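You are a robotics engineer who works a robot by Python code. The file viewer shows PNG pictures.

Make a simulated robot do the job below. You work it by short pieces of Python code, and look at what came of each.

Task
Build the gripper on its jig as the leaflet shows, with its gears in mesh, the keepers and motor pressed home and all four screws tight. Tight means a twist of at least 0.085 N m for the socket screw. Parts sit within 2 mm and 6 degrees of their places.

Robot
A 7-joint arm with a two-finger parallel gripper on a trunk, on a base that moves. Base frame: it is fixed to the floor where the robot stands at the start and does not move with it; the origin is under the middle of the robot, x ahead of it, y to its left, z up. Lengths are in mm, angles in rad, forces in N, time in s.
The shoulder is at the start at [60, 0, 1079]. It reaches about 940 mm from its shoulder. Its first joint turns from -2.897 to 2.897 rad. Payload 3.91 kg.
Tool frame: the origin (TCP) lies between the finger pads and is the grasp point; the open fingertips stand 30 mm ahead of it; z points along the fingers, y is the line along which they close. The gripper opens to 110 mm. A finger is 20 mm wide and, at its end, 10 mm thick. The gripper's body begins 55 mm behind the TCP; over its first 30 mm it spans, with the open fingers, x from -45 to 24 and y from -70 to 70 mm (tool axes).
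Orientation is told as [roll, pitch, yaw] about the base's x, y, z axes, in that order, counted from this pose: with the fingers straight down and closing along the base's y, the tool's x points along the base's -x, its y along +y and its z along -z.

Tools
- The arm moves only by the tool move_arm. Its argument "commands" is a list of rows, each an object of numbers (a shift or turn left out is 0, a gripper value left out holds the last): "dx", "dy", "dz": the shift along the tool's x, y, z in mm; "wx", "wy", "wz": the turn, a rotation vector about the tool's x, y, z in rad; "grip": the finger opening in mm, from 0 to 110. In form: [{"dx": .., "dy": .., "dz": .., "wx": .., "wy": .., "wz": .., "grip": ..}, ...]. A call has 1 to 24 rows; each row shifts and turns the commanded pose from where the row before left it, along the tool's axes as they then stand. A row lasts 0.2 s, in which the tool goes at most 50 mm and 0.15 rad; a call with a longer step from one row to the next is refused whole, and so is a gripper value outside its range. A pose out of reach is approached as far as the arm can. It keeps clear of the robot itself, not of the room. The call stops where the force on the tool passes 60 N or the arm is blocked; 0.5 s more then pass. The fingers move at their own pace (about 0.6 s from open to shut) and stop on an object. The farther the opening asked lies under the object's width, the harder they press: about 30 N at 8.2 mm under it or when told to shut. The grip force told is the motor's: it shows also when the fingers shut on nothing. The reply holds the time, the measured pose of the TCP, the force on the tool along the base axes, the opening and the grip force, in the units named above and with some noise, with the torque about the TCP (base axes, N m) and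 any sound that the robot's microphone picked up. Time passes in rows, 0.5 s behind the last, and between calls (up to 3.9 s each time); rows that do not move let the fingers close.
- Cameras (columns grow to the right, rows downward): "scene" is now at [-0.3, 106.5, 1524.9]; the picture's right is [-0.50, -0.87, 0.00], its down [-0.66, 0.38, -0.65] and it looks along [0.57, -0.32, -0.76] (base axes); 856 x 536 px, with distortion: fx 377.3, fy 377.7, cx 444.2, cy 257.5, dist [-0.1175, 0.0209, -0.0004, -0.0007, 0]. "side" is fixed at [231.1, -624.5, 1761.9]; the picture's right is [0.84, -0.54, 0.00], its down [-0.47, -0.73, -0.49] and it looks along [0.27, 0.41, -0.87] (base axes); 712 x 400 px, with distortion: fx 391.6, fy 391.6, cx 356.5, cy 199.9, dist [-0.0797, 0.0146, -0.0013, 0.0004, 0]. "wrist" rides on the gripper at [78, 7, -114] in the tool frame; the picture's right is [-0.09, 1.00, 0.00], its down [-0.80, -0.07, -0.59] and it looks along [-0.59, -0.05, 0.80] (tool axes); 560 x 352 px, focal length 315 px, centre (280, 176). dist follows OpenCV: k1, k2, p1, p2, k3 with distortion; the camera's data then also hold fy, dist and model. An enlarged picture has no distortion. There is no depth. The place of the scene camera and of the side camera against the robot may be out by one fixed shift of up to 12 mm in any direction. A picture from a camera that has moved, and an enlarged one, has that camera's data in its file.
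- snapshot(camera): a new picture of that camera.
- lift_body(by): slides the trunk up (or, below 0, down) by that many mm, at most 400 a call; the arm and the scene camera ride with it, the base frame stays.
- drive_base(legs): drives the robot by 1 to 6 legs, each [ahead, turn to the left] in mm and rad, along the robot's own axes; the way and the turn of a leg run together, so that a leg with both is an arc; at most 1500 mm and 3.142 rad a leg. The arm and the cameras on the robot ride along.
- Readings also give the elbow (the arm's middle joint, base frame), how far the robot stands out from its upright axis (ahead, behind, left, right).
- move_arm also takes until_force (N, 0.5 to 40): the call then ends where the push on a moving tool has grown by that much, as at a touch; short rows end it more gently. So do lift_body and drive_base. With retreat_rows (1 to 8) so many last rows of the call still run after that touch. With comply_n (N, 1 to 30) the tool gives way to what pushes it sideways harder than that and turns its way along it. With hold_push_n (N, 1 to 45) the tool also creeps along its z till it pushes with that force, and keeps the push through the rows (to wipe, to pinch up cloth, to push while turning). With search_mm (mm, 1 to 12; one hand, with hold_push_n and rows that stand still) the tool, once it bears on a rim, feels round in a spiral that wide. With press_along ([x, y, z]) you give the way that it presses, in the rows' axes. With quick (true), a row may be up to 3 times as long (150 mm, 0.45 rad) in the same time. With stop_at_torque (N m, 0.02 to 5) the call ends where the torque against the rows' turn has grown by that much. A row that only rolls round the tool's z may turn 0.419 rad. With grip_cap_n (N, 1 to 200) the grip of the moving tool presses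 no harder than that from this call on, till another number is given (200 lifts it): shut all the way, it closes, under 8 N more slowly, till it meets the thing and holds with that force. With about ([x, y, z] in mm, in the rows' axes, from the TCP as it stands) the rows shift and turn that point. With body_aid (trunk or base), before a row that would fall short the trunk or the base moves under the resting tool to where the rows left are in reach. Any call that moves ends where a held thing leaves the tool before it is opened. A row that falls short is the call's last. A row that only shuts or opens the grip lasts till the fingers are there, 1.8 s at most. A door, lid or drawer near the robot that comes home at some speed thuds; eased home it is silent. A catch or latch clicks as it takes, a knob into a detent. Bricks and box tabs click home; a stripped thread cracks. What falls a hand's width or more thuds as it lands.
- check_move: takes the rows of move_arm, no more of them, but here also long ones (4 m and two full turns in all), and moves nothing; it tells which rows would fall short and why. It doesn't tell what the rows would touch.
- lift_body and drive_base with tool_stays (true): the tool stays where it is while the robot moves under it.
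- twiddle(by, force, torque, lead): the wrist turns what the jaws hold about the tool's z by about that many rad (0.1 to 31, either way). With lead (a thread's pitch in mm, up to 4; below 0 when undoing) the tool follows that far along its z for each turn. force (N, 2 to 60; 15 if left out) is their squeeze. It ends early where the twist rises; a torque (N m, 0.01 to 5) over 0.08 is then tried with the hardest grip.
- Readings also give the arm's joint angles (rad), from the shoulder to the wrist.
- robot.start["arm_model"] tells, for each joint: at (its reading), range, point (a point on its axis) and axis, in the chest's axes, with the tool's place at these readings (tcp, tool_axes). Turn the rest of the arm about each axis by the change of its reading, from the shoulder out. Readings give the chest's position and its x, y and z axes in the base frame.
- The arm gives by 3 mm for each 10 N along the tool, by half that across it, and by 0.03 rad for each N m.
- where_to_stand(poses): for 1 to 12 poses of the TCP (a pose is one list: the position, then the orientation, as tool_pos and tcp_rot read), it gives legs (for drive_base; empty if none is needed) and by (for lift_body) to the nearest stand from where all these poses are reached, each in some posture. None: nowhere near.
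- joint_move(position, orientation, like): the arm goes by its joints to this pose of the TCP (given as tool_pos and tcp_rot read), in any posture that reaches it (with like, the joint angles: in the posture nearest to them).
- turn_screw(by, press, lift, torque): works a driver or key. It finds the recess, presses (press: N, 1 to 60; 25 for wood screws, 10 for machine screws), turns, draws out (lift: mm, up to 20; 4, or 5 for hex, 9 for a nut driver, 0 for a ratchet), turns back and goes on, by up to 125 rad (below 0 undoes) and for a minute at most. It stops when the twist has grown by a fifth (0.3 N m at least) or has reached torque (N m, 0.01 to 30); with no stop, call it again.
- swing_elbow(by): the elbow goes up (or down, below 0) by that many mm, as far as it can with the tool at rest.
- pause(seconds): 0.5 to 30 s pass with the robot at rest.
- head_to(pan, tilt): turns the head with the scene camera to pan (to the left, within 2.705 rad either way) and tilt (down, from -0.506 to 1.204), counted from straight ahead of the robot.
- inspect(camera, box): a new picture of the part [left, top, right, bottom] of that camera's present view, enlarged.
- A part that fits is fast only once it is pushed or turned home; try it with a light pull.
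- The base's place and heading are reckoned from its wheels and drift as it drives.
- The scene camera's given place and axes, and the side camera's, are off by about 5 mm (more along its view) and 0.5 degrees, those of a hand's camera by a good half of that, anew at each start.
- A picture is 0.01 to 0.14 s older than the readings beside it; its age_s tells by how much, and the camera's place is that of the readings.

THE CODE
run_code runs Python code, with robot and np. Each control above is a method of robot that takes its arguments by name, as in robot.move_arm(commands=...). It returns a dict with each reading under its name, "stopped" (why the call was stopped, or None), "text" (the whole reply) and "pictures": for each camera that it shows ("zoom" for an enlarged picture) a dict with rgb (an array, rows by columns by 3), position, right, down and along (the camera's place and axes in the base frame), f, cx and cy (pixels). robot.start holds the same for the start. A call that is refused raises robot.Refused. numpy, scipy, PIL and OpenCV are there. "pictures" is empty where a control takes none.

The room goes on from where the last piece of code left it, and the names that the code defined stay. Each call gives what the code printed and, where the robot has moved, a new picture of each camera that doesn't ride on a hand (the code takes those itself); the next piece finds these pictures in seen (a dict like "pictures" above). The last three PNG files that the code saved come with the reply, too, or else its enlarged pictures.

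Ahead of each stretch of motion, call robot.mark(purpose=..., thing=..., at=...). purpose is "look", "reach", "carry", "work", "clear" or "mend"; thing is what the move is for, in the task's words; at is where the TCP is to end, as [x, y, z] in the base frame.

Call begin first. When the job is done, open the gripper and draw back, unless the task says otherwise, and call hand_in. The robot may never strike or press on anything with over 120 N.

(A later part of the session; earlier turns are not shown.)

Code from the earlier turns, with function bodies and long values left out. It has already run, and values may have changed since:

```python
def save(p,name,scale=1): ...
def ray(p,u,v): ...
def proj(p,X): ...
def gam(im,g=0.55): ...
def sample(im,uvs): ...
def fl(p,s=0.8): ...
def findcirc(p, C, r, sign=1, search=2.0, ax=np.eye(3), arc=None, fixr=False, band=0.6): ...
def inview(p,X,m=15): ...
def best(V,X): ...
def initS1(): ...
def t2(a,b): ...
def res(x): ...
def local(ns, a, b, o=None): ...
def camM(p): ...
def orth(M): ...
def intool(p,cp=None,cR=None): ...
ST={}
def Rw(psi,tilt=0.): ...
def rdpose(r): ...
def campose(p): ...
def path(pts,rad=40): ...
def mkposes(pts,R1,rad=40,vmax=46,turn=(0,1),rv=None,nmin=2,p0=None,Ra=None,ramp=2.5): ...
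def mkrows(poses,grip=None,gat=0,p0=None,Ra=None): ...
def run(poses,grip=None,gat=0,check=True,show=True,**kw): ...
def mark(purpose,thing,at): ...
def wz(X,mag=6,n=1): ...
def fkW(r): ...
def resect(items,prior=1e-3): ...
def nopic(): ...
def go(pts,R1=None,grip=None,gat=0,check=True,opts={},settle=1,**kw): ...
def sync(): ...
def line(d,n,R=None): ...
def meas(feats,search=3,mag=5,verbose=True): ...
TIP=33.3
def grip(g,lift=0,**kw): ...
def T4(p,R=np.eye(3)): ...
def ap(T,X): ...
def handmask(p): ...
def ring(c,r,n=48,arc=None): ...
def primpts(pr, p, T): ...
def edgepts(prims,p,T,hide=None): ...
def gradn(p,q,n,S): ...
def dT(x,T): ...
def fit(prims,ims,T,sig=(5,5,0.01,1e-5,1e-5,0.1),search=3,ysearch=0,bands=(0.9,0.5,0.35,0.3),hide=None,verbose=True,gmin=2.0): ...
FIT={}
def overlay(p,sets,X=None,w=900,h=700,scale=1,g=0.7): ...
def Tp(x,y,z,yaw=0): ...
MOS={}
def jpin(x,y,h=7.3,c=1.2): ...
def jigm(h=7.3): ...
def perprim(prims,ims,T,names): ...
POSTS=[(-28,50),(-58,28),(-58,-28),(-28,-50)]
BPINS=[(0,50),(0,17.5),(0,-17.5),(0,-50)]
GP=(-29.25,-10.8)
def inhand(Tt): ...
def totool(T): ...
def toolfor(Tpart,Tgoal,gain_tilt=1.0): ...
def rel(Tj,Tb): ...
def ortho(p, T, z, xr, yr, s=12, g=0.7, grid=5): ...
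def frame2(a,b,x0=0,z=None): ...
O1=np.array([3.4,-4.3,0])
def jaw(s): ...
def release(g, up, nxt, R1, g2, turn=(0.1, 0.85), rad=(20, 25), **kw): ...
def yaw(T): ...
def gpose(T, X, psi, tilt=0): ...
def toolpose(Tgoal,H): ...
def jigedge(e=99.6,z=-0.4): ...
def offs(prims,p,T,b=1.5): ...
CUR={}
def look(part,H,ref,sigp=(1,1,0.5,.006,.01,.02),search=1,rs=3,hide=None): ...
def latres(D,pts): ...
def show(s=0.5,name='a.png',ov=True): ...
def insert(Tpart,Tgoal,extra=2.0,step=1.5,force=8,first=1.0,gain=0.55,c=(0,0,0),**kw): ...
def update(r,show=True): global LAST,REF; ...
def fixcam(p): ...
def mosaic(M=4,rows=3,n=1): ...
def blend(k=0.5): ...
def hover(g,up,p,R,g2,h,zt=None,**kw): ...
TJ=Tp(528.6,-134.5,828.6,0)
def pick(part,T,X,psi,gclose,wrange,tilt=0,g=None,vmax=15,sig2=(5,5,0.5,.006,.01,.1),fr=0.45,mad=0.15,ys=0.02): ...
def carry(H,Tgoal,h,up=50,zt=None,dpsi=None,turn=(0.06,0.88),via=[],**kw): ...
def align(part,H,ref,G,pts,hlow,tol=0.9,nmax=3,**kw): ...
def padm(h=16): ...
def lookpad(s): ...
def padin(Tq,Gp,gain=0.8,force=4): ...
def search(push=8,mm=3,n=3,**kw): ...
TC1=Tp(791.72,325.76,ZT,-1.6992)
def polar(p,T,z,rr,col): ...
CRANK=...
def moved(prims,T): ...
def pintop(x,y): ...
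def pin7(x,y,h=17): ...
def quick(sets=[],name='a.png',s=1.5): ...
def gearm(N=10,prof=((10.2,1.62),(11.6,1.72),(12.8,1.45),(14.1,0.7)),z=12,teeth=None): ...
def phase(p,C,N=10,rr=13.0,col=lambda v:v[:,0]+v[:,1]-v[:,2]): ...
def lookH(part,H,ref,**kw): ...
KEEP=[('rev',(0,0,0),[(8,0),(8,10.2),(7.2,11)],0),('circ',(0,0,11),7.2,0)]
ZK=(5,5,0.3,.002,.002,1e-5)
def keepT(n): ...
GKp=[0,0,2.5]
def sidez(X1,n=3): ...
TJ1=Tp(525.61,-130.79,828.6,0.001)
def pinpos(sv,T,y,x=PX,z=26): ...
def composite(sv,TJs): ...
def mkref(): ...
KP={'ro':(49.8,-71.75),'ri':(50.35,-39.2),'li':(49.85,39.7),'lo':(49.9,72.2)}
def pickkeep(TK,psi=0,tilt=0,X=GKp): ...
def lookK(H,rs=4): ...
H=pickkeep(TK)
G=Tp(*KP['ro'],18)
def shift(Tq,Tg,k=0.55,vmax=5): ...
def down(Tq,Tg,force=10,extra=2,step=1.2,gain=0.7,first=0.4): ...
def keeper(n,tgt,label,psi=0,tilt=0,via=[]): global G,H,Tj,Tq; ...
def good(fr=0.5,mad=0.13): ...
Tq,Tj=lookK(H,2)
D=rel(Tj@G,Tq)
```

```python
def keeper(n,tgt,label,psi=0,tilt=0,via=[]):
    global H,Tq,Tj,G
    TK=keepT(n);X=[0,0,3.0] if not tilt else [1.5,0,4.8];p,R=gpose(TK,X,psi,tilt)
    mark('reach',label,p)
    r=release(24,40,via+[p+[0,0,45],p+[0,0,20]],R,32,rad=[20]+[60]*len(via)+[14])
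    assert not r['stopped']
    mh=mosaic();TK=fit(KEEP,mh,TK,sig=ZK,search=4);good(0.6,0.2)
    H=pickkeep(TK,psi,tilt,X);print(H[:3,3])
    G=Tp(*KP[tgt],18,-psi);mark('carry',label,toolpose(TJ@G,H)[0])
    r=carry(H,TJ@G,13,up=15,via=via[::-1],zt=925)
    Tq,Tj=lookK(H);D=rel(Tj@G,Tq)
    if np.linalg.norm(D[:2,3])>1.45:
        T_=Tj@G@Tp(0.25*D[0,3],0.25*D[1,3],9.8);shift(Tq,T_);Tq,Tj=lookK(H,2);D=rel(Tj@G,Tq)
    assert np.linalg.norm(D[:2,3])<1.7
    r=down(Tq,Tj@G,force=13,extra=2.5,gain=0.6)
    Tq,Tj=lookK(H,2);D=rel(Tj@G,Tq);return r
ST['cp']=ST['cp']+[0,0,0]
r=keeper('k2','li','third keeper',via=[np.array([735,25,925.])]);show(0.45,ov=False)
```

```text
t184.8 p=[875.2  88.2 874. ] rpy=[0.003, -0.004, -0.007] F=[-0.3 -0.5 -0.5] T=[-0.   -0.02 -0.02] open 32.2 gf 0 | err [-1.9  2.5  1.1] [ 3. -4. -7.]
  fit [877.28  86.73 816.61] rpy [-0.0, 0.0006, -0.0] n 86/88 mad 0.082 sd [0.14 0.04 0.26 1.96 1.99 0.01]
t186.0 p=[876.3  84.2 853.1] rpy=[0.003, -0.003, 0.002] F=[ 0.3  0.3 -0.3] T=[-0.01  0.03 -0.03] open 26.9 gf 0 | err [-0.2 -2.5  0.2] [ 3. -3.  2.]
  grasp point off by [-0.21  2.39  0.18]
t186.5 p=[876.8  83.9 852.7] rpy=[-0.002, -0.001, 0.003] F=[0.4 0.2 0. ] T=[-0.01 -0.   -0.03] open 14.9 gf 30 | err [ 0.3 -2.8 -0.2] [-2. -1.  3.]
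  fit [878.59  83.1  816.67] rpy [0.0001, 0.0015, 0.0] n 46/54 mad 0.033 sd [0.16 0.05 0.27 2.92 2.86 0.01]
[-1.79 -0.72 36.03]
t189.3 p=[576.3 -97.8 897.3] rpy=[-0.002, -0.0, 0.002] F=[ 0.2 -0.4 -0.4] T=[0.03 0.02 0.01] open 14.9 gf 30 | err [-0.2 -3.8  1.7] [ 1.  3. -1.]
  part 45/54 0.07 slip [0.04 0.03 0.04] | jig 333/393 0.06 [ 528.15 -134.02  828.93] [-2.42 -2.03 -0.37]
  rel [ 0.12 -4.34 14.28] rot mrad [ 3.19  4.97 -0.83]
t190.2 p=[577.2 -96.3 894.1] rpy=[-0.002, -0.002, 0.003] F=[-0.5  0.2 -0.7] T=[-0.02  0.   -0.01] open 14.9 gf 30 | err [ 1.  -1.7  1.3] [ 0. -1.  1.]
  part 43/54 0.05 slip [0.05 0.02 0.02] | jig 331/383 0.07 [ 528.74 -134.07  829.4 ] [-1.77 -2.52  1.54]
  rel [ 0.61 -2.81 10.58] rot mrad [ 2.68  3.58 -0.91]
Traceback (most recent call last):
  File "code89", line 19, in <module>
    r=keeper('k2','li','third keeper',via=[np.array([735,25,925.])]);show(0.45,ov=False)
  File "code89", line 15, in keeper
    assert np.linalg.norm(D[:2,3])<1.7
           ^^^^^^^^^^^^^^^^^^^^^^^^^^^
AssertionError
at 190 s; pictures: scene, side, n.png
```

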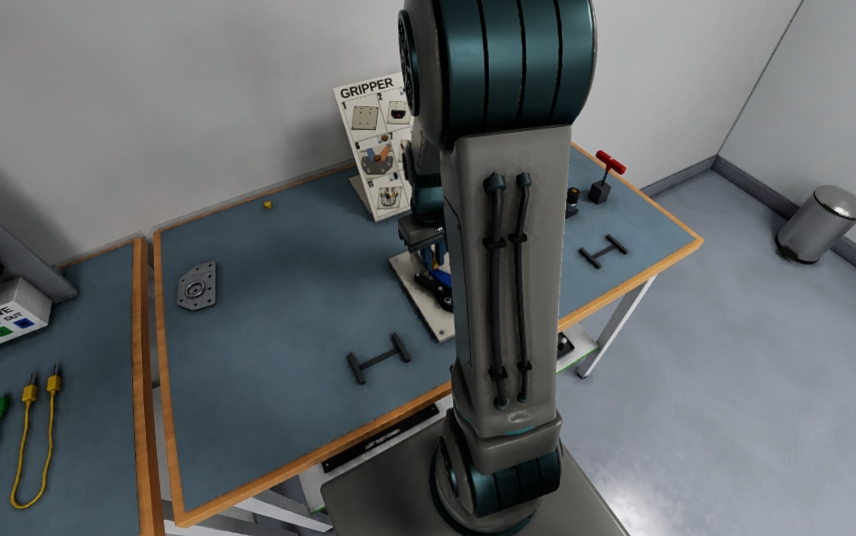

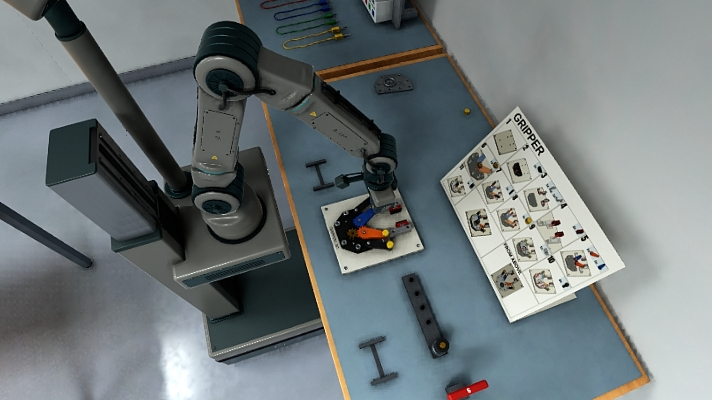

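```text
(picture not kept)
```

```python
sync();p=ST['p']+((Tj@G)[:3,3]-Tq[:3,3])*[0.6,0.95,0]
ps=[(p-[0,0,0.2],ST['R']),(p-[0,0,0.7],ST['R'])]+[(p-[0,0,z],ST['R']) for z in np.linspace(1.5,13.3,11)]
r=run(ps,check=False,until_force=13)
Tq,Tj=lookK(H,2);D=rel(Tj@G,Tq)
```

```text
t193.0 p=[577.4 -94.2 882.9] rpy=[-0.007, -0.004, 0.0] F=[ 0.1 -2.3  8.8] T=[-0.13  0.02  0.03] open 14.8 gf 30 | err [ 0.5 -0.6  2.1] [-5. -2. -3.]
   >> ['heard: snap']
  part 41/52 0.08 slip [-0.01  0.17 -0.  ] | jig 285/309 0.08 [ 528.49 -134.65  829.23] [-3.68 -2.57  0.29]
  rel [ 1.04 -0.14 -0.3 ] rot mrad [-1.14  1.08 -2.67]
at 193 s; pictures: scene, side, n.png
```

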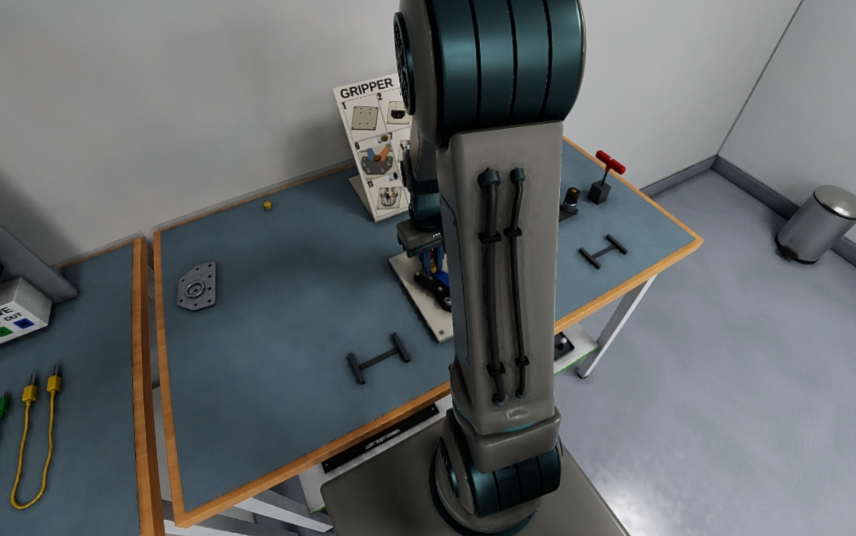

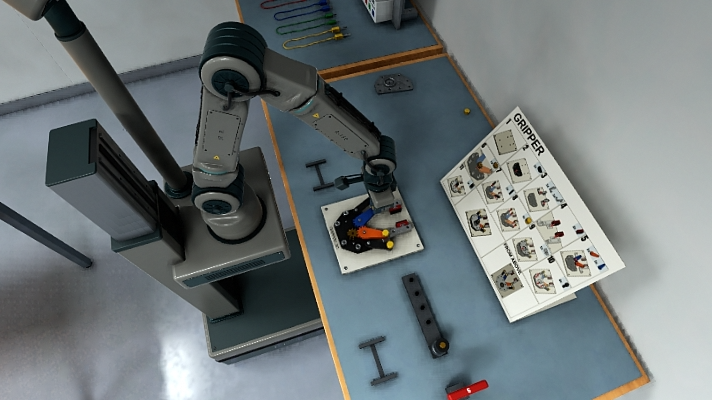

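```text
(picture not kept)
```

```python
ST['cp']=ST['cp']+[0,0.3,0]
TK=keepT('kF');X=[1.5,0,4.8];psi,tilt=0.19,0.3;p,R=gpose(TK,X,psi,tilt)
mark('reach','fourth keeper',p)
r=release(24,40,[np.array([750,60,925.]),p+[0,0,45],p+[0,0,20]],R,32,rad=[20,60,14])
mh=mosaic();TK=fit(KEEP,mh,TK,sig=ZK,search=4);good(0.6,0.2)
H=pickkeep(TK,psi,tilt,X);print(ap(np.linalg.inv(H),[[-0.8,0,TIP]]))
G=Tp(*KP['lo'],18,-psi)@Tp(0.3,0,0);mark('carry','fourth keeper',toolpose(TJ@G,H)[0])
r=carry(H,TJ@G,14,up=12,via=[np.array([750,50,925.])],zt=925)
Tq,Tj=lookK(H);D=rel(Tj@G,Tq);show(0.5)
```

```text
t197.3 p=[971.1 155.2 872.4] rpy=[-0.002, -0.297, 0.192] F=[-0.8 -0.1 -0.4] T=[-0.    0.01  0.02] open 31.8 gf 0 | err [ 0.8  0.  -0.5] [-2.  3.  2.]
  fit [981.93 157.71 816.68] rpy [-0.0003, 0.0004, -0.0] n 76/88 mad 0.064 sd [0.24 0.06 0.26 1.95 1.93 0.01]
t198.3 p=[971.2 155.7 852. ] rpy=[-0.008, -0.302, 0.194] F=[-0.  -0.3  0.3] T=[0.   0.02 0.  ] open 27.0 gf 0 | err [-1.8  0.  -1. ] [-7. -3.  2.]
  grasp point off by [-1.21  0.   -0.63]
t198.9 p=[971.5 155.8 852.4] rpy=[-0.008, -0.302, 0.193] F=[ 0.1  0.8 -0.4] T=[-0.04 -0.04 -0.02] open 15.0 gf 30 | err [-1.6  0.1 -0.7] [-7. -3.  1.]
  fit [982.73 157.33 816.63] rpy [-0.0001, 0.0012, 0.0] n 47/53 mad 0.025 sd [0.28 0.08 0.25 2.9  2.75 0.01]
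[[-0.76  0.3   4.17]]
t202.1 p=[566.6 -61.7 894. ] rpy=[-0.007, -0.305, 0.003] F=[-0.7 -0.1 -0.3] T=[-0.01  0.01  0.  ] open 15.0 gf 30 | err [-0.7  0.  -2.3] [ 1. -2.  0.]
  part 43/54 0.04 slip [ 0.12 -0.02  0.02] | jig 317/363 0.12 [ 529.2  -133.71  828.93] [ 2.05  0.42 -1.4 ]
  rel [-1.37 -0.89 11.2 ] rot mrad [-1.11 -1.57  1.49]
at 202 s; pictures: scene, side, n.png, a.png
```

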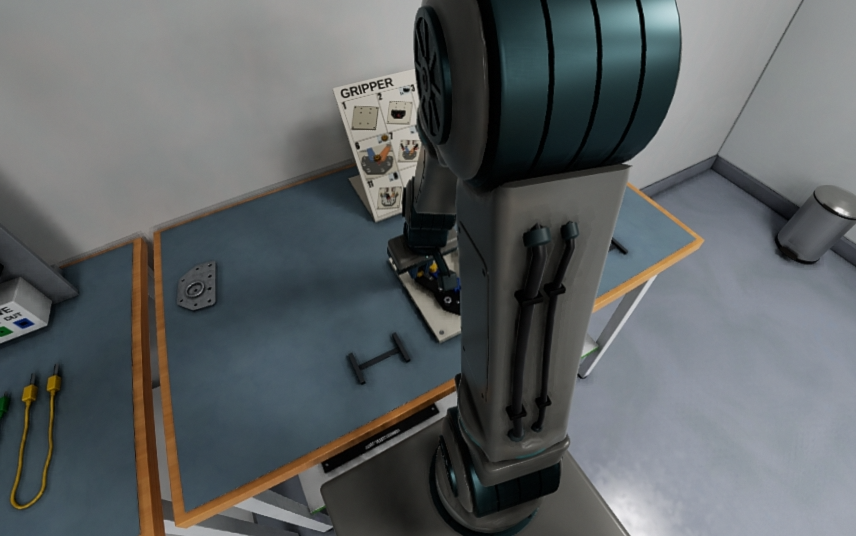

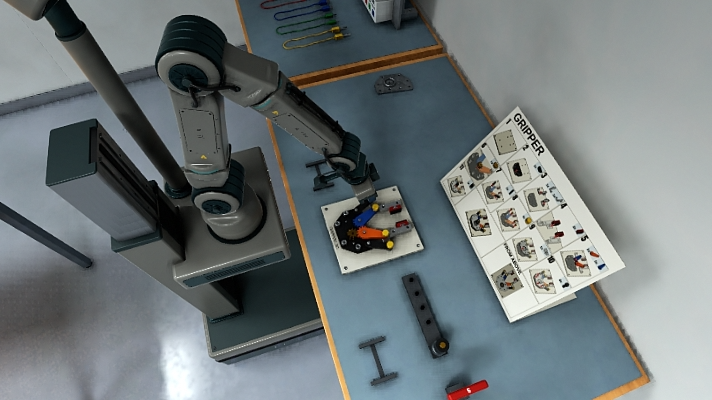

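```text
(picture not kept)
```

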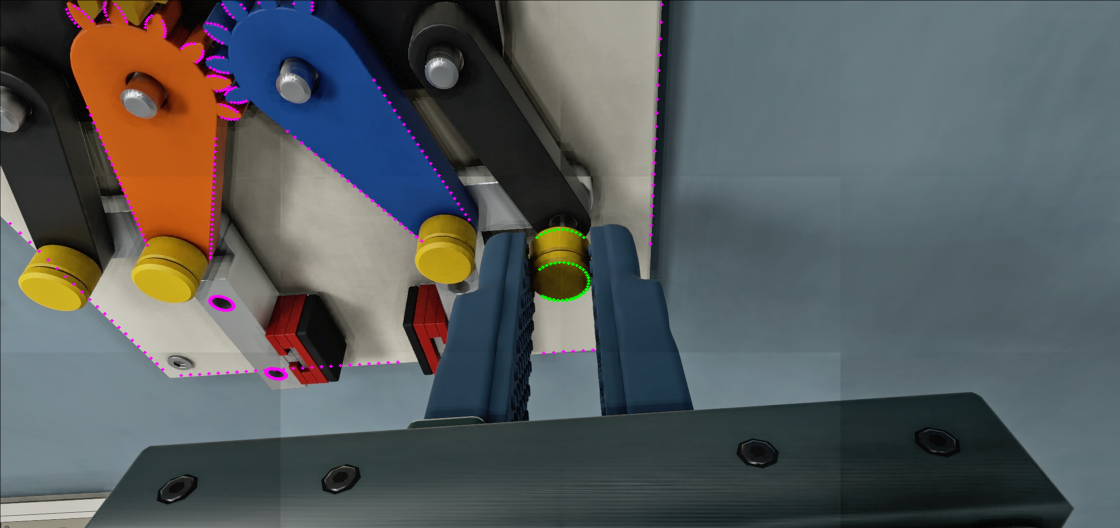

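```python
for k in ('li','ri','ro'):
    U=fit(KEEP,CUR['m'],Tj@Tp(*KP[k],18),sig=(2,2,0.02,1e-4,1e-4,1e-5),search=1.5,verbose=False);print(k,(np.linalg.inv(Tj)@U)[:2,3]-KP[k],np.median(abs(FIT['e'])))
r=down(Tq,Tj@G,force=13,extra=2.5,gain=0.7)
Tq,Tj=lookK(H,2);D=rel(Tj@G,Tq)
```

```text
li [ 1.54 -0.17] 0.08416088744076497
ri [ 1.13 -1.63] 0.06183687291111148
ro [ 1.88 -2.27] 0.05944575699439008
t204.8 p=[570.3 -61.7 882.1] rpy=[-0.01, -0.313, 0.003] F=[ 5.3 -1.6  6.2] T=[-0.04 -0.14  0.02] open 15.0 gf 30 | err [ 2.6 -0.5  1.8] [-3. -8. -2.]
   >> ['heard: snap']
  part 42/54 0.05 slip [ 0.07 -0.02  0.05] | jig 326/379 0.10 [ 530.11 -135.19  828.78] [-5.22 -2.93 -2.21]
  rel [ 1.4   0.81 -0.12] rot mrad [ 3.95 -5.57  0.71]
at 205 s; pictures: scene, side, n.png
```

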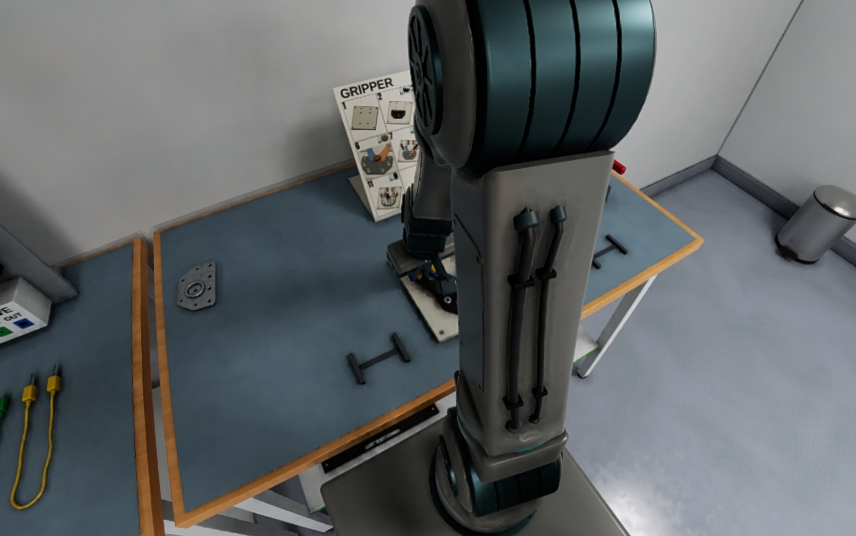

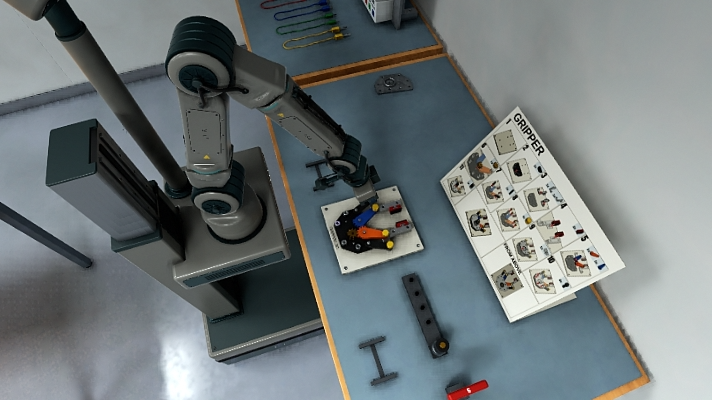

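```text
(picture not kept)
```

```python
COVER=[('circ',(x,y,5),3.87,1) for x,y in BPINS]+[('circ',(x,y,5),3.25,1) for x,y in POSTS]+[('circ',(*GP,5),3.5,1)]
TC=T4(O1)@TC1;GCV=[-28,0,0.8];p,R=gpose(TC,GCV,yaw(TC)+np.pi/2)
mark('reach','cover plate',p)
r=hover(24,42,p,R,96,24)
mh=mosaic();TC=fit(COVER,mh,TC,sig=(5,5,1.5,.003,.003,.1),search=4,ysearch=0.02)
sv=sidez(ap(TJ1,[25,0,18]));TJs=fit(jigedge(),sv,TJ1,sig=(1,1,0.05,1e-4,1e-4,.003),search=0.5);AS=composite(sv,TJs)
for k,j,y in (('lo','jl',33.7),('li','jl',1.2),('ri','jr',-1.2),('ro','jr',-33.7)):
    X=ap(AS[j],[-0.25,y,0]);c=findcirc(sv,ap(TJs,[X[0],X[1],29]),7.95,0,1.5);o,d=ray(sv,*proj(sv,c[0]));Xw=ap(TJs,X);t=((Xw-o)[:2]@d[:2])/(d[:2]@d[:2])
    print(k,'rim height',round(o[2]+t*d[2]-828.6,2),'miss',np.round((o+t*d-Xw)[:2],2),np.round(c[1:3],2))
save(overlay(sv,[],ap(TJs,[35,0,18]),1100,860,2.3),'a.png')
```

```text
t208.9 p=[796.7 349.4 875. ] rpy=[-0.002, -0.003, -0.128] F=[ 0.7 -1.1  0.4] T=[-0.01  0.01  0.01] open 96.0 gf 0 | err [-1.2  0.   0.3] [-2. -3. -0.]
  fit [794.72 321.84 817.16] rpy [0.0016, -0.002, -1.6994] n 360/360 mad 0.036 sd [0.03 0.02 0.08 1.3  1.1  0.35]
  fit [ 525.58 -130.95  828.61] rpy [0.0, -0.0, 0.0013] n 138/138 mad 0.069 sd [0.04 0.04 0.05 0.1  0.1  0.46]
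   jl [50.08 37.96 -0.  ] 0.0026;   jr [ 49.99 -38.15  -0.  ] -0.0;   base [-0.23  0.33  0.  ] 0.0092;   ora [ -0.07 -17.33   8.  ] -0.4181;   blu [-0.15 17.87  8.  ] 0.4135;
lo rim height 30.1 miss [-0.36  0.15] [7.84 0.14]
li rim height 29.98 miss [-0.31  0.14] [7.87 0.1 ]
ri rim height 28.79 miss [-0.14  0.08] [7.83 0.08]
ro rim height 28.68 miss [-0.12  0.07] [7.86 0.12]
at 209 s; pictures: scene, side, n.png, a.png
```

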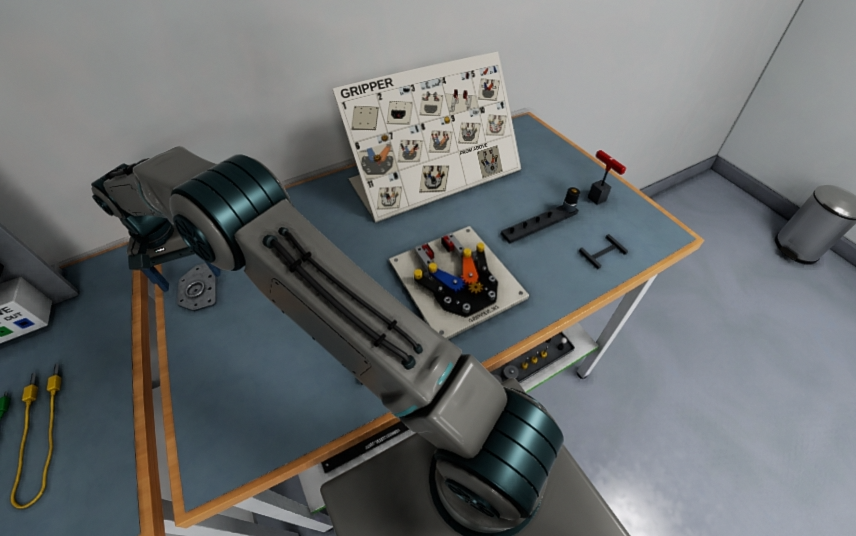

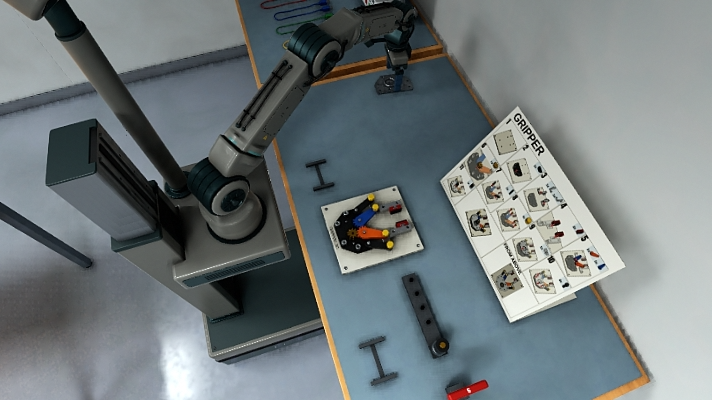

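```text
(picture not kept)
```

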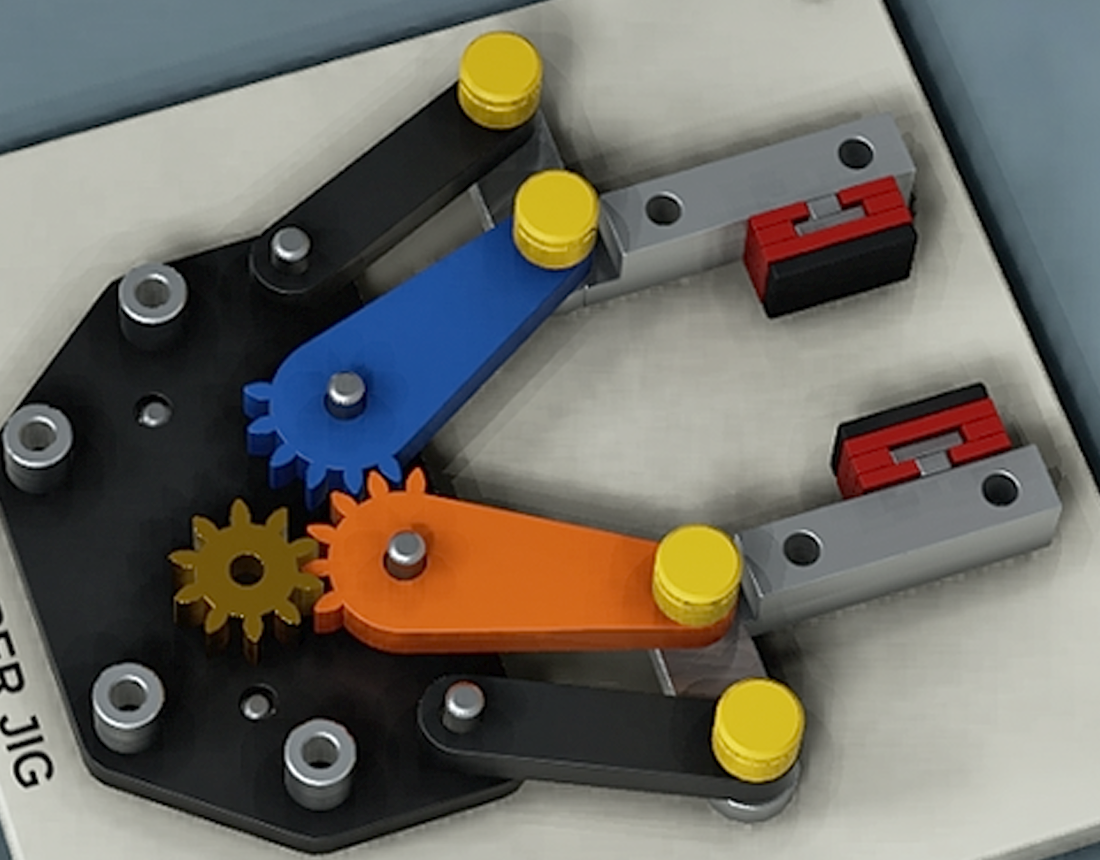

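```python
GCV=[-28,0,0.3]
H=pick(COVER,TC,GCV,yaw(TC)+np.pi/2,66,(76,82),g=90,vmax=10,sig2=(5,5,1.5,.01,.01,.1));print(H)
ref=mkref()
G=AS['base']@Tp(0.1,0,20.65);mark('carry','cover plate',toolpose(TJ@G,H)[0])
r=carry(H,TJ@G,11,up=65)
ref=jigedge()+moved(jaw(1)[:2],AS['jl'])+moved(jaw(-1)[:2],AS['jr'])+moved(CRANK[2:4],AS['ora'])+moved(CRANK[2:4],AS['blu'])
Tq,Tj=look(COVER,H,ref,sigp=(1,1,1,.01,.01,.02),rs=4);rel(Tj@G,Tq);show(0.55)
```

```text
t210.1 p=[798.5 349.8 850.9] rpy=[-0.001, -0.004, -0.129] F=[ 0.3 -0.7  1.1] T=[0.04 0.01 0.02] open 89.8 gf 0 | err [1.  0.1 0.2] [-2. -4. -0.]
  grasp point off by [1.2 0.1 0.1]
t210.7 p=[798.5 349.4 850.3] rpy=[0.001, -0.004, -0.129] F=[-0.7 -0.1  0. ] T=[-0.    0.05  0.  ] open 79.6 gf 30 | err [ 0.9 -0.3 -0.4] [ 0. -4. -0.]
  fit [794.73 321.27 817.2 ] rpy [0.0023, -0.0019, -1.6994] n 321/321 mad 0.032 sd [0.04 0.02 0.08 1.34 1.15 0.4 ]
[[ -0.    -1.    -0.     0.23]
 [ -1.     0.     0.   -28.39]
 [ -0.     0.    -1.    33.13]
 [  0.     0.     0.     1.  ]]
t214.5 p=[ 500.8 -136.1  891.8] rpy=[0.005, -0.0, 1.575] F=[ 1.4  0.1 -0.8] T=[0.01 0.   0.  ] open 79.8 gf 31 | err [ 0.7 -1.8 -1.7] [-2.  2. -5.]
  part 271/322 0.05 slip [-0.08  0.05  0.2 ] | jig 172/206 0.07 [ 527.68 -133.07  829.05] [-0.4  -1.12  1.62]
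  rel [ 1.44 -3.4   8.59] rot mrad [ 0.23  5.33 -5.22]
at 215 s; pictures: scene, side, n.png, a.png
```

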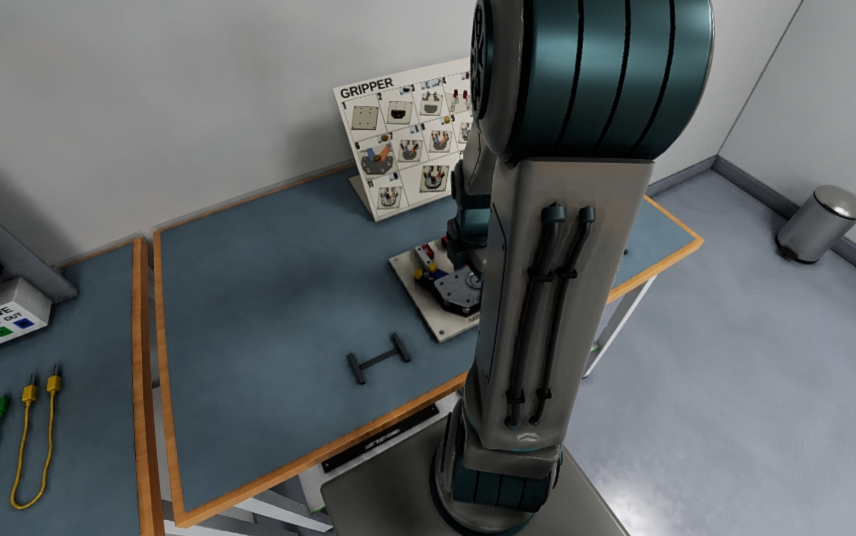

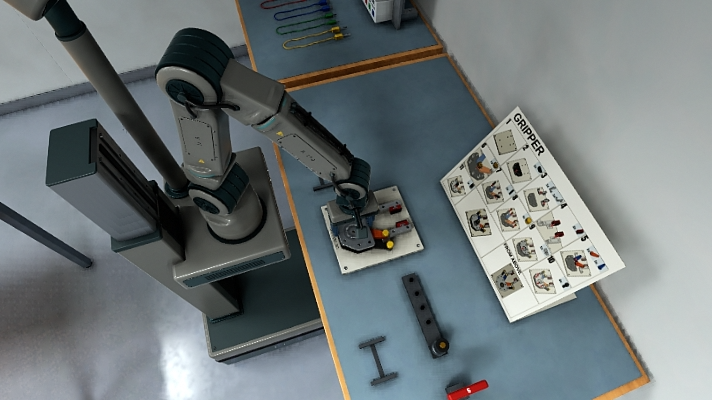

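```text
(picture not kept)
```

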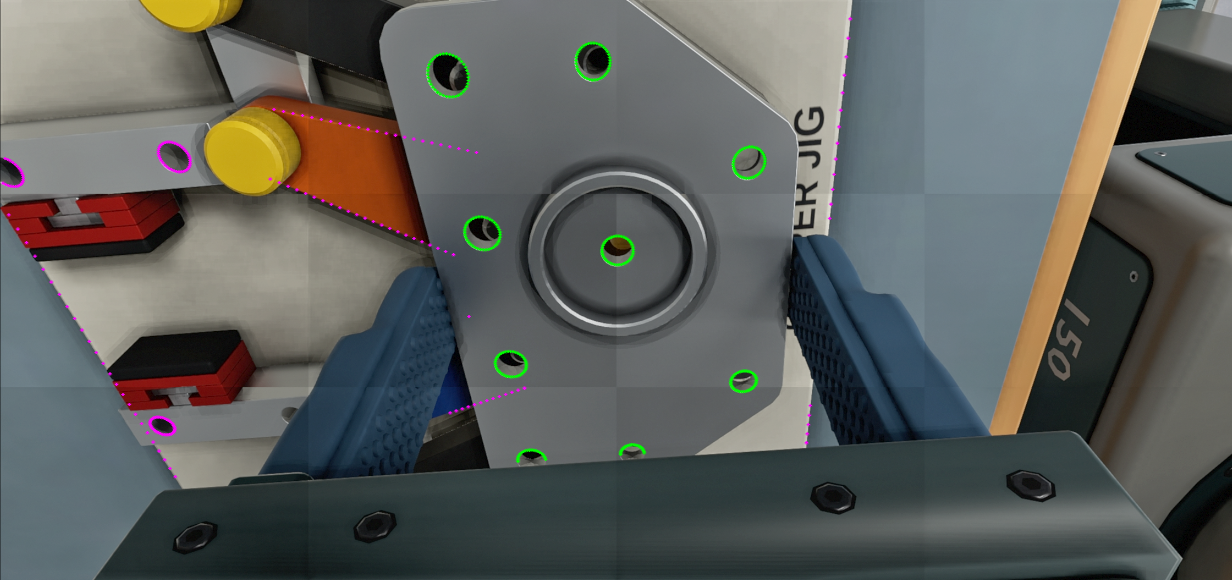

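```python
cp_=[(0,50,0),(0,-50,0)]
p,R=toolfor(Tq,Tj@G@Tp(0,0,6.8));blend(0.65)
r=go([p],R,vmax=4,check=False)
Tq,Tj=look(COVER,H,ref,sigp=(1,1,1,.01,.01,.02));D=rel(Tj@G,Tq);e=latres(D,cp_);print(e)
assert e<1.6
r=insert(Tq,Tj@G,c=(0,0,0),extra=1.8,step=1.1,force=8,gain=0.65,first=0.4)
Tq,Tj=look(COVER,H,ref,sigp=(1,1,1,.01,.01,.02));D=rel(Tj@G,Tq);show(0.45,ov=False)
```

```text
t215.4 p=[ 499.6 -133.3  890.7] rpy=[0.004, 0.0, 1.584] F=[ 0.2 -0.8 -0.1] T=[-0.03 -0.01 -0.02] open 79.8 gf 30 | err [ 0.4 -0.5  0.9] [-0.  5.  3.]
  part 283/322 0.05 slip [-0.07  0.04  0.2 ] | jig 161/191 0.05 [ 527.29 -133.14  829.57] [ 1.61 -0.    0.87]
  rel [ 0.62 -0.27  7.04] rot mrad [-2.04  3.34  4.13]
0.8681312404136597
t218.0 p=[ 499.4 -132.   883.3] rpy=[-0.0, 0.001, 1.583] F=[-0.2  0.6 -0.7] T=[-0.09 -0.03  0.03] open 79.8 gf 31 | err [0.3 1.1 1.5] [-1. -5.  2.]
   >> ['stopped in row 9: the force on the tool changed by as much as was asked']
   goal z 883.67 now 883.33
  part 314/318 0.04 slip [-0.01  0.05  0.08] | jig 151/174 0.05 [ 527.77 -132.68  829.33] [ 1.5  -0.28  0.75]
  rel [0.15 0.51 0.15] rot mrad [ 2.04 -0.64  2.97]
at 218 s; pictures: scene, side, n.png, a.png
```

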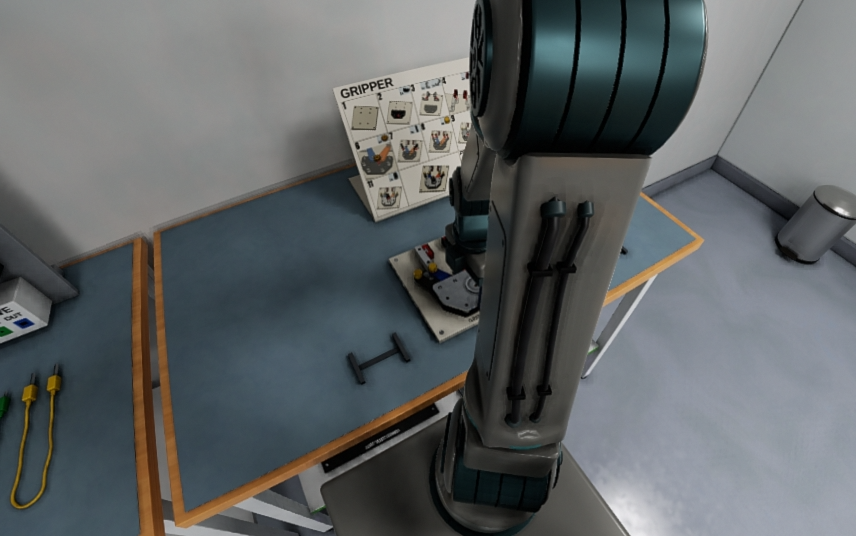

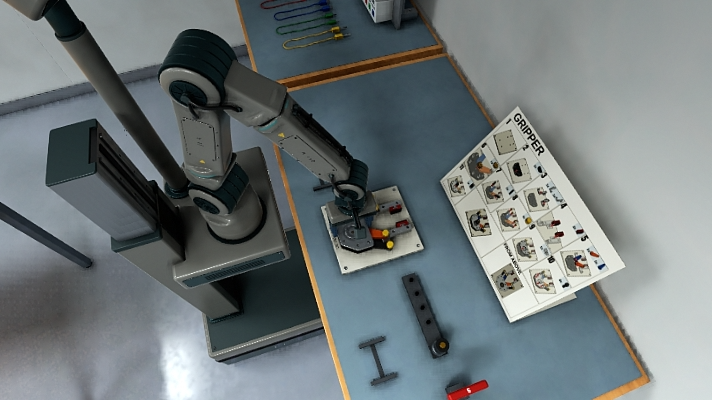

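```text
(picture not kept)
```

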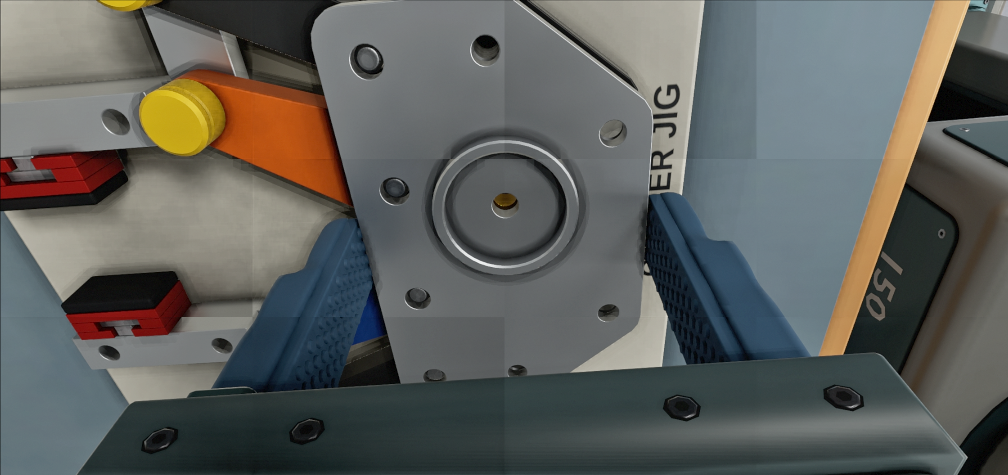

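```python
SCR=[np.array([599.3,-305.6-36*i,840.8]) for i in range(4)]
ST['cp']=ST['p'].copy()
p,R=gpose(Tp(*SCR[0]),[0,0,-6],0)
mark('reach','first screw',p)
r=hover(88,35,p,R,22,20)
mh=MOS['scr']=mosaic();a=fixcam(wz(SCR[0]-[0,0,6],6,4));b=fixcam(wz(SCR[2]-[0,0,8],6,4))
save(np.hstack([gam(a['rgb'],0.45),gam(b['rgb'],0.45)]),'a.png',1.25)
save(overlay(mh,[],None,1120,528,0.5),'b.png')
```

```text
t222.3 p=[ 599.9 -304.5  886.4] rpy=[0.002, -0.0, 0.001] F=[ 0.3 -0.9  0.7] T=[-0.01 -0.   -0.03] open 21.8 gf 0 | err [ 1.4  1.1 -1.7] [ 2. -0.  1.]
at 222 s; pictures: scene, side, n.png, a.png, b.png
```

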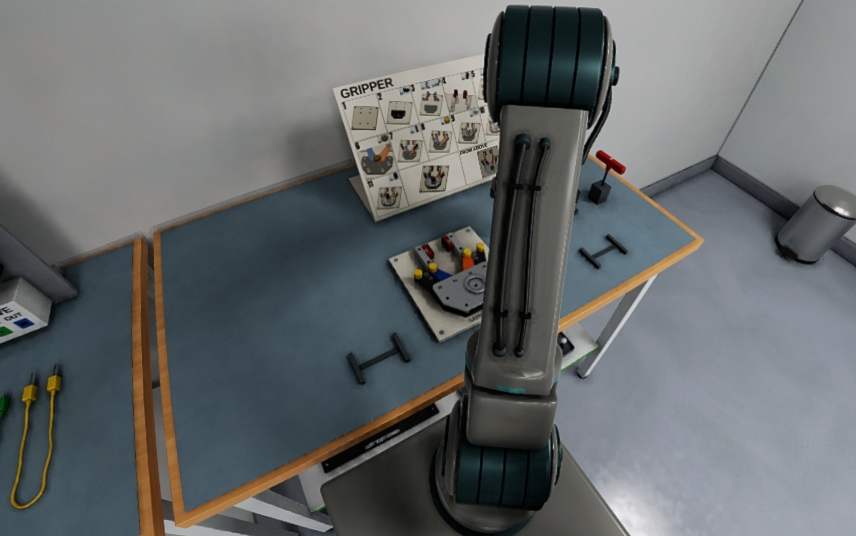

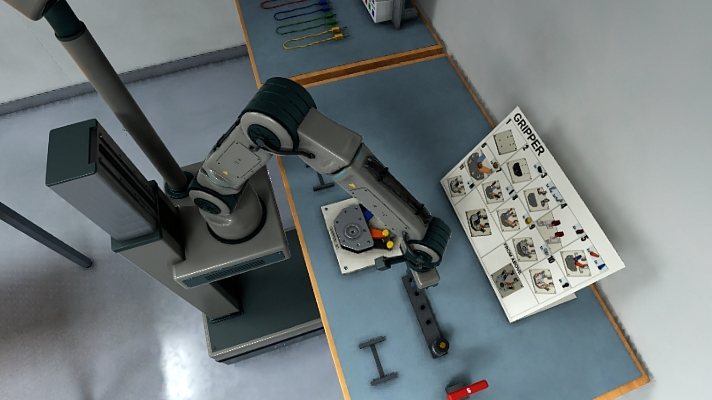

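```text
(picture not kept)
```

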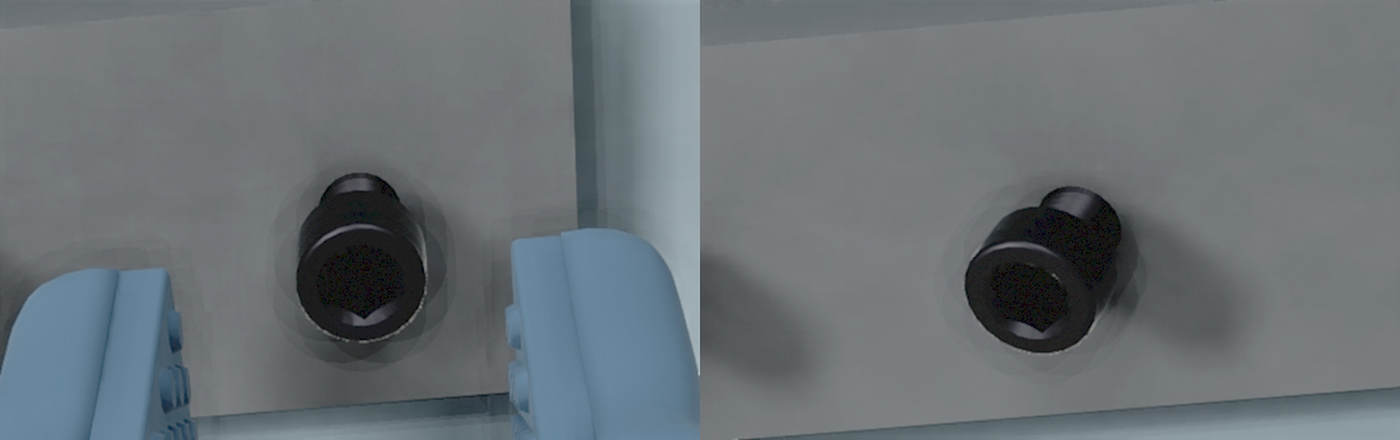

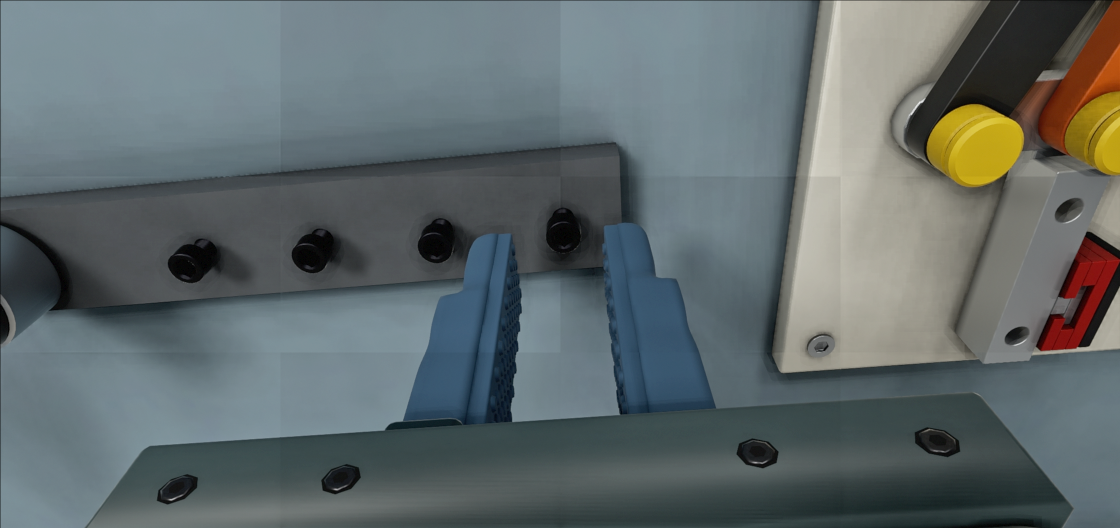

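```python
def head(x,y,hh=8,r=5): return ('rev',(x,y,0),[(r-0.3,-hh),(r,-hh+0.3),(r,-0.5),(r-0.5,0)],1)
for hh in (6,7,8,9):
    T=fit([head(0,-36*i,hh) for i in range(4)],mh,Tp(*SCR[0]),sig=(5,5,3,.002,.002,.005),search=3,gmin=4);print(hh,np.mean(abs(FIT['e'])),(abs(FIT['e'])<0.1).sum())
T=fit([head(0,-36*i,8) for i in range(4)],mh,Tp(*SCR[0]),sig=(5,5,3,.002,.002,.005),search=3,gmin=4,verbose=False)
for z in (-12,-13,-14,-15,-16):
    print(z,[offs([('circ',(0,-36*i,z),3.1,1,(np.pi-a_-0.9,np.pi-a_+0.9))],mh,T)[0][0] for i,a_ in enumerate((0.05,0.5,0.8,1.0))])
save(np.hstack([overlay(a,[([head(0,0,8),('circ',(0,0,-14),3.1,1)],T)],T[:3,3]-[0,0,6],500,450,2,0.45),overlay(b,[([head(0,-72,8),('circ',(0,-72,-14),3.1,1)],T)],T[:3,3]-[0,72,6],500,450,2,0.45)]),'a.png')
```

```text
fit [ 599.28 -303.65  842.11] rpy [-0.0013, -0.0, 0.0035] n 138/192 mad 0.052 sd [0.12 0.05 0.22 1.67 1.99 1.08]
6 0.08414503815502272 92
  fit [ 599.17 -303.58  842.27] rpy [-0.0008, -0.0001, 0.0043] n 126/192 mad 0.078 sd [0.11 0.05 0.21 1.64 1.99 1.11]
7 0.10500930282019075 72
  fit [ 599.15 -303.67  842.13] rpy [-0.0008, 0.0, 0.0046] n 128/192 mad 0.084 sd [0.12 0.06 0.22 1.69 1.99 1.14]
8 0.10713888089173705 69
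  fit [ 599.22 -303.61  842.22] rpy [-0.0008, -0.0001, 0.0032] n 134/192 mad 0.083 sd [0.11 0.05 0.21 1.66 1.99 1.12]
9 0.10443330755999028 76
-12 [0.2, 0.32, 0.47, 0.65]
-13 [-0.15, -0.1, -0.05, -0.05]
-14 [-0.48, -0.5, -0.6, -0.75]
-15 [-0.85, -0.95, -1.15, -1.48]
-16 [-1.27, -1.4, -1.5, -0.63]
at 222 s; pictures: a.png
```

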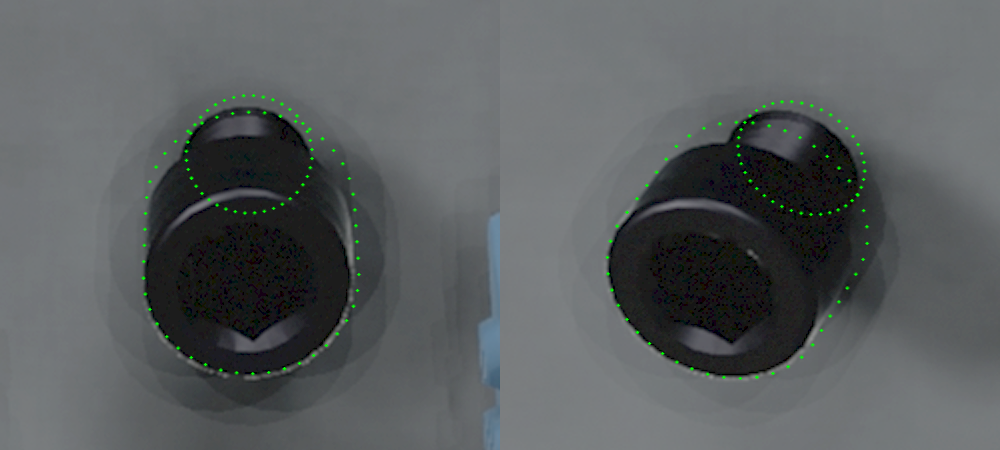

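```python
SCREW=[head(0,0,6),('circ',(0,0,-13),3.1,1,(np.pi-0.8,np.pi+0.8))]
T=fit([head(0,-36*i,6) for i in range(4)],mh,Tp(*SCR[0]),sig=(5,5,3,.002,.002,.005),search=3,gmin=4,verbose=False)
ZS=841.8;TS=Tp(T[0,3],T[1,3],ZS)
def pickscrew(TS):
    mh=CUR['m'];TS=fit(SCREW,mh,TS,sig=ZK,search=3,gmin=4,verbose=False);good(0.5)
    blend(0.6);p,R=gpose(TS,[0,0,-5.4],0)
    r=go([p],R,vmax=8,grip=19)
    mh=CUR['m']=mosaic();TS=fit(SCREW,mh,TS,sig=ZK,search=2,gmin=4,verbose=False);good(0.5)
    e=ST['R'].T@(ap(TS,[0,0,-5.4])-ST['p'])-[-0.8,-0.3,TIP];print('  grasp point off by',e)
    if abs(e[0])>1.2 or abs(e[1])>1.5 or e[2]>1.3:
        sync();go([ST['p']+ST['R']@(e*[0.6,0.6,0.8])],ST['cR'],check=False,settle=0)
    r=grip(0);assert 7<r['opening']<11
    mh=CUR['m']=mosaic();TS=fit(SCREW[:1],mh,TS,sig=(5,5,0.3,.003,.003,1e-5),search=2,gmin=4);return totool(TS)
CUR['m']=mh
H=pickscrew(TS);print(H[:3,3])
COV=AS['base']@Tp(0.2,0.3,20.65)
G=COV@Tp(-58,-28,5+20);G[:3,:3]=np.eye(3)
mark('carry','first screw',toolpose(TJ@G@Tp(0,0,-7),H)[0])
p,R=toolpose(TJ@G,H)
r=go([ST['cp']+[0,0,22],ST['cp']+[0,0,62],p+[0,0,28],p+[0,0,4]],R,rad=[1,18,12],vmax=40)
mh=CUR['m']=mosaic();a=fixcam(wz(ap(inhand(H),[0,0,-10]),6,4))
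save(gam(a['rgb'],0.5),'a.png',1.5);quick(name='b.png')
```

```text
t223.8 p=[ 596.3 -304.2  870.2] rpy=[0.002, -0.0, -0.0] F=[-0.5 -1.   0.3] T=[-0.03 -0.01  0.02] open 18.7 gf 0 | err [-2.4 -0.4  0.7] [ 2. -0. -0.]
  grasp point off by [-1.42 -0.01  0.77]
t224.4 p=[ 597.8 -302.9  870.2] rpy=[0.001, -0.001, 0.001] F=[ 0.7 -0.4  1.3] T=[0.03 0.01 0.01] open 18.7 gf 0 | err [0.7 1.3 0.6] [-1. -1.  1.]
t225.0 p=[ 597.9 -302.9  870.2] rpy=[0.001, -0.001, 0.001] F=[ 0.9 -0.8  0.1] T=[-0.03 -0.02  0.01] open 8.1 gf 31 | err [0.8 1.4 0.6] [-1. -1.  1.]
  fit [ 599.71 -303.18  841.51] rpy [-0.0001, -0.0004, -0.0] n 10/15 mad 0.033 sd [0.19 0.25 0.3  3.   3.   0.01]
[-1.77 -0.34 28.66]
t227.2 p=[ 467.2 -162.1  904.2] rpy=[0.001, -0.0, 0.0] F=[-0.8  0.2 -0.4] T=[-0.03  0.03  0.01] open 8.1 gf 30 | err [-1.8  0.  -2.7] [ 0.  1. -0.]
at 227 s; pictures: scene, side, n.png, a.png, b.png
```

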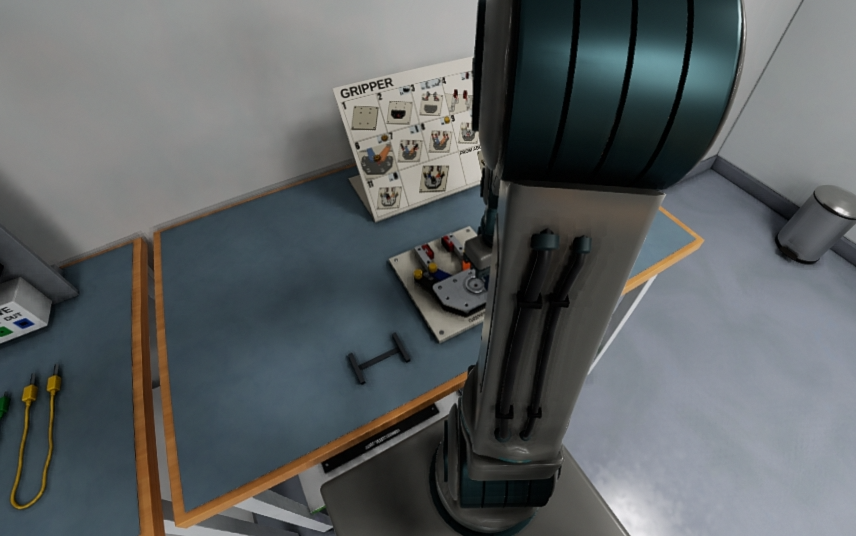

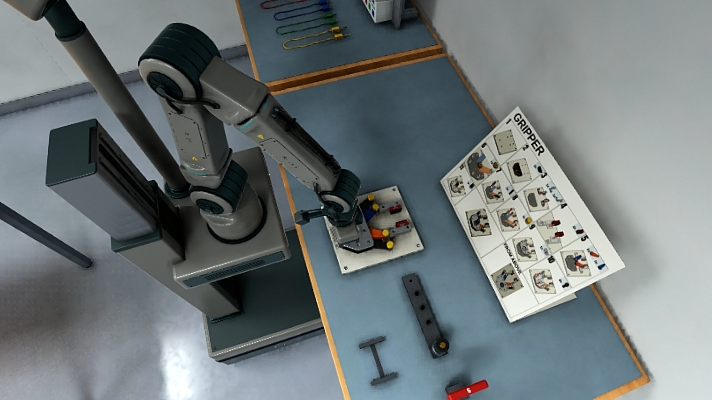

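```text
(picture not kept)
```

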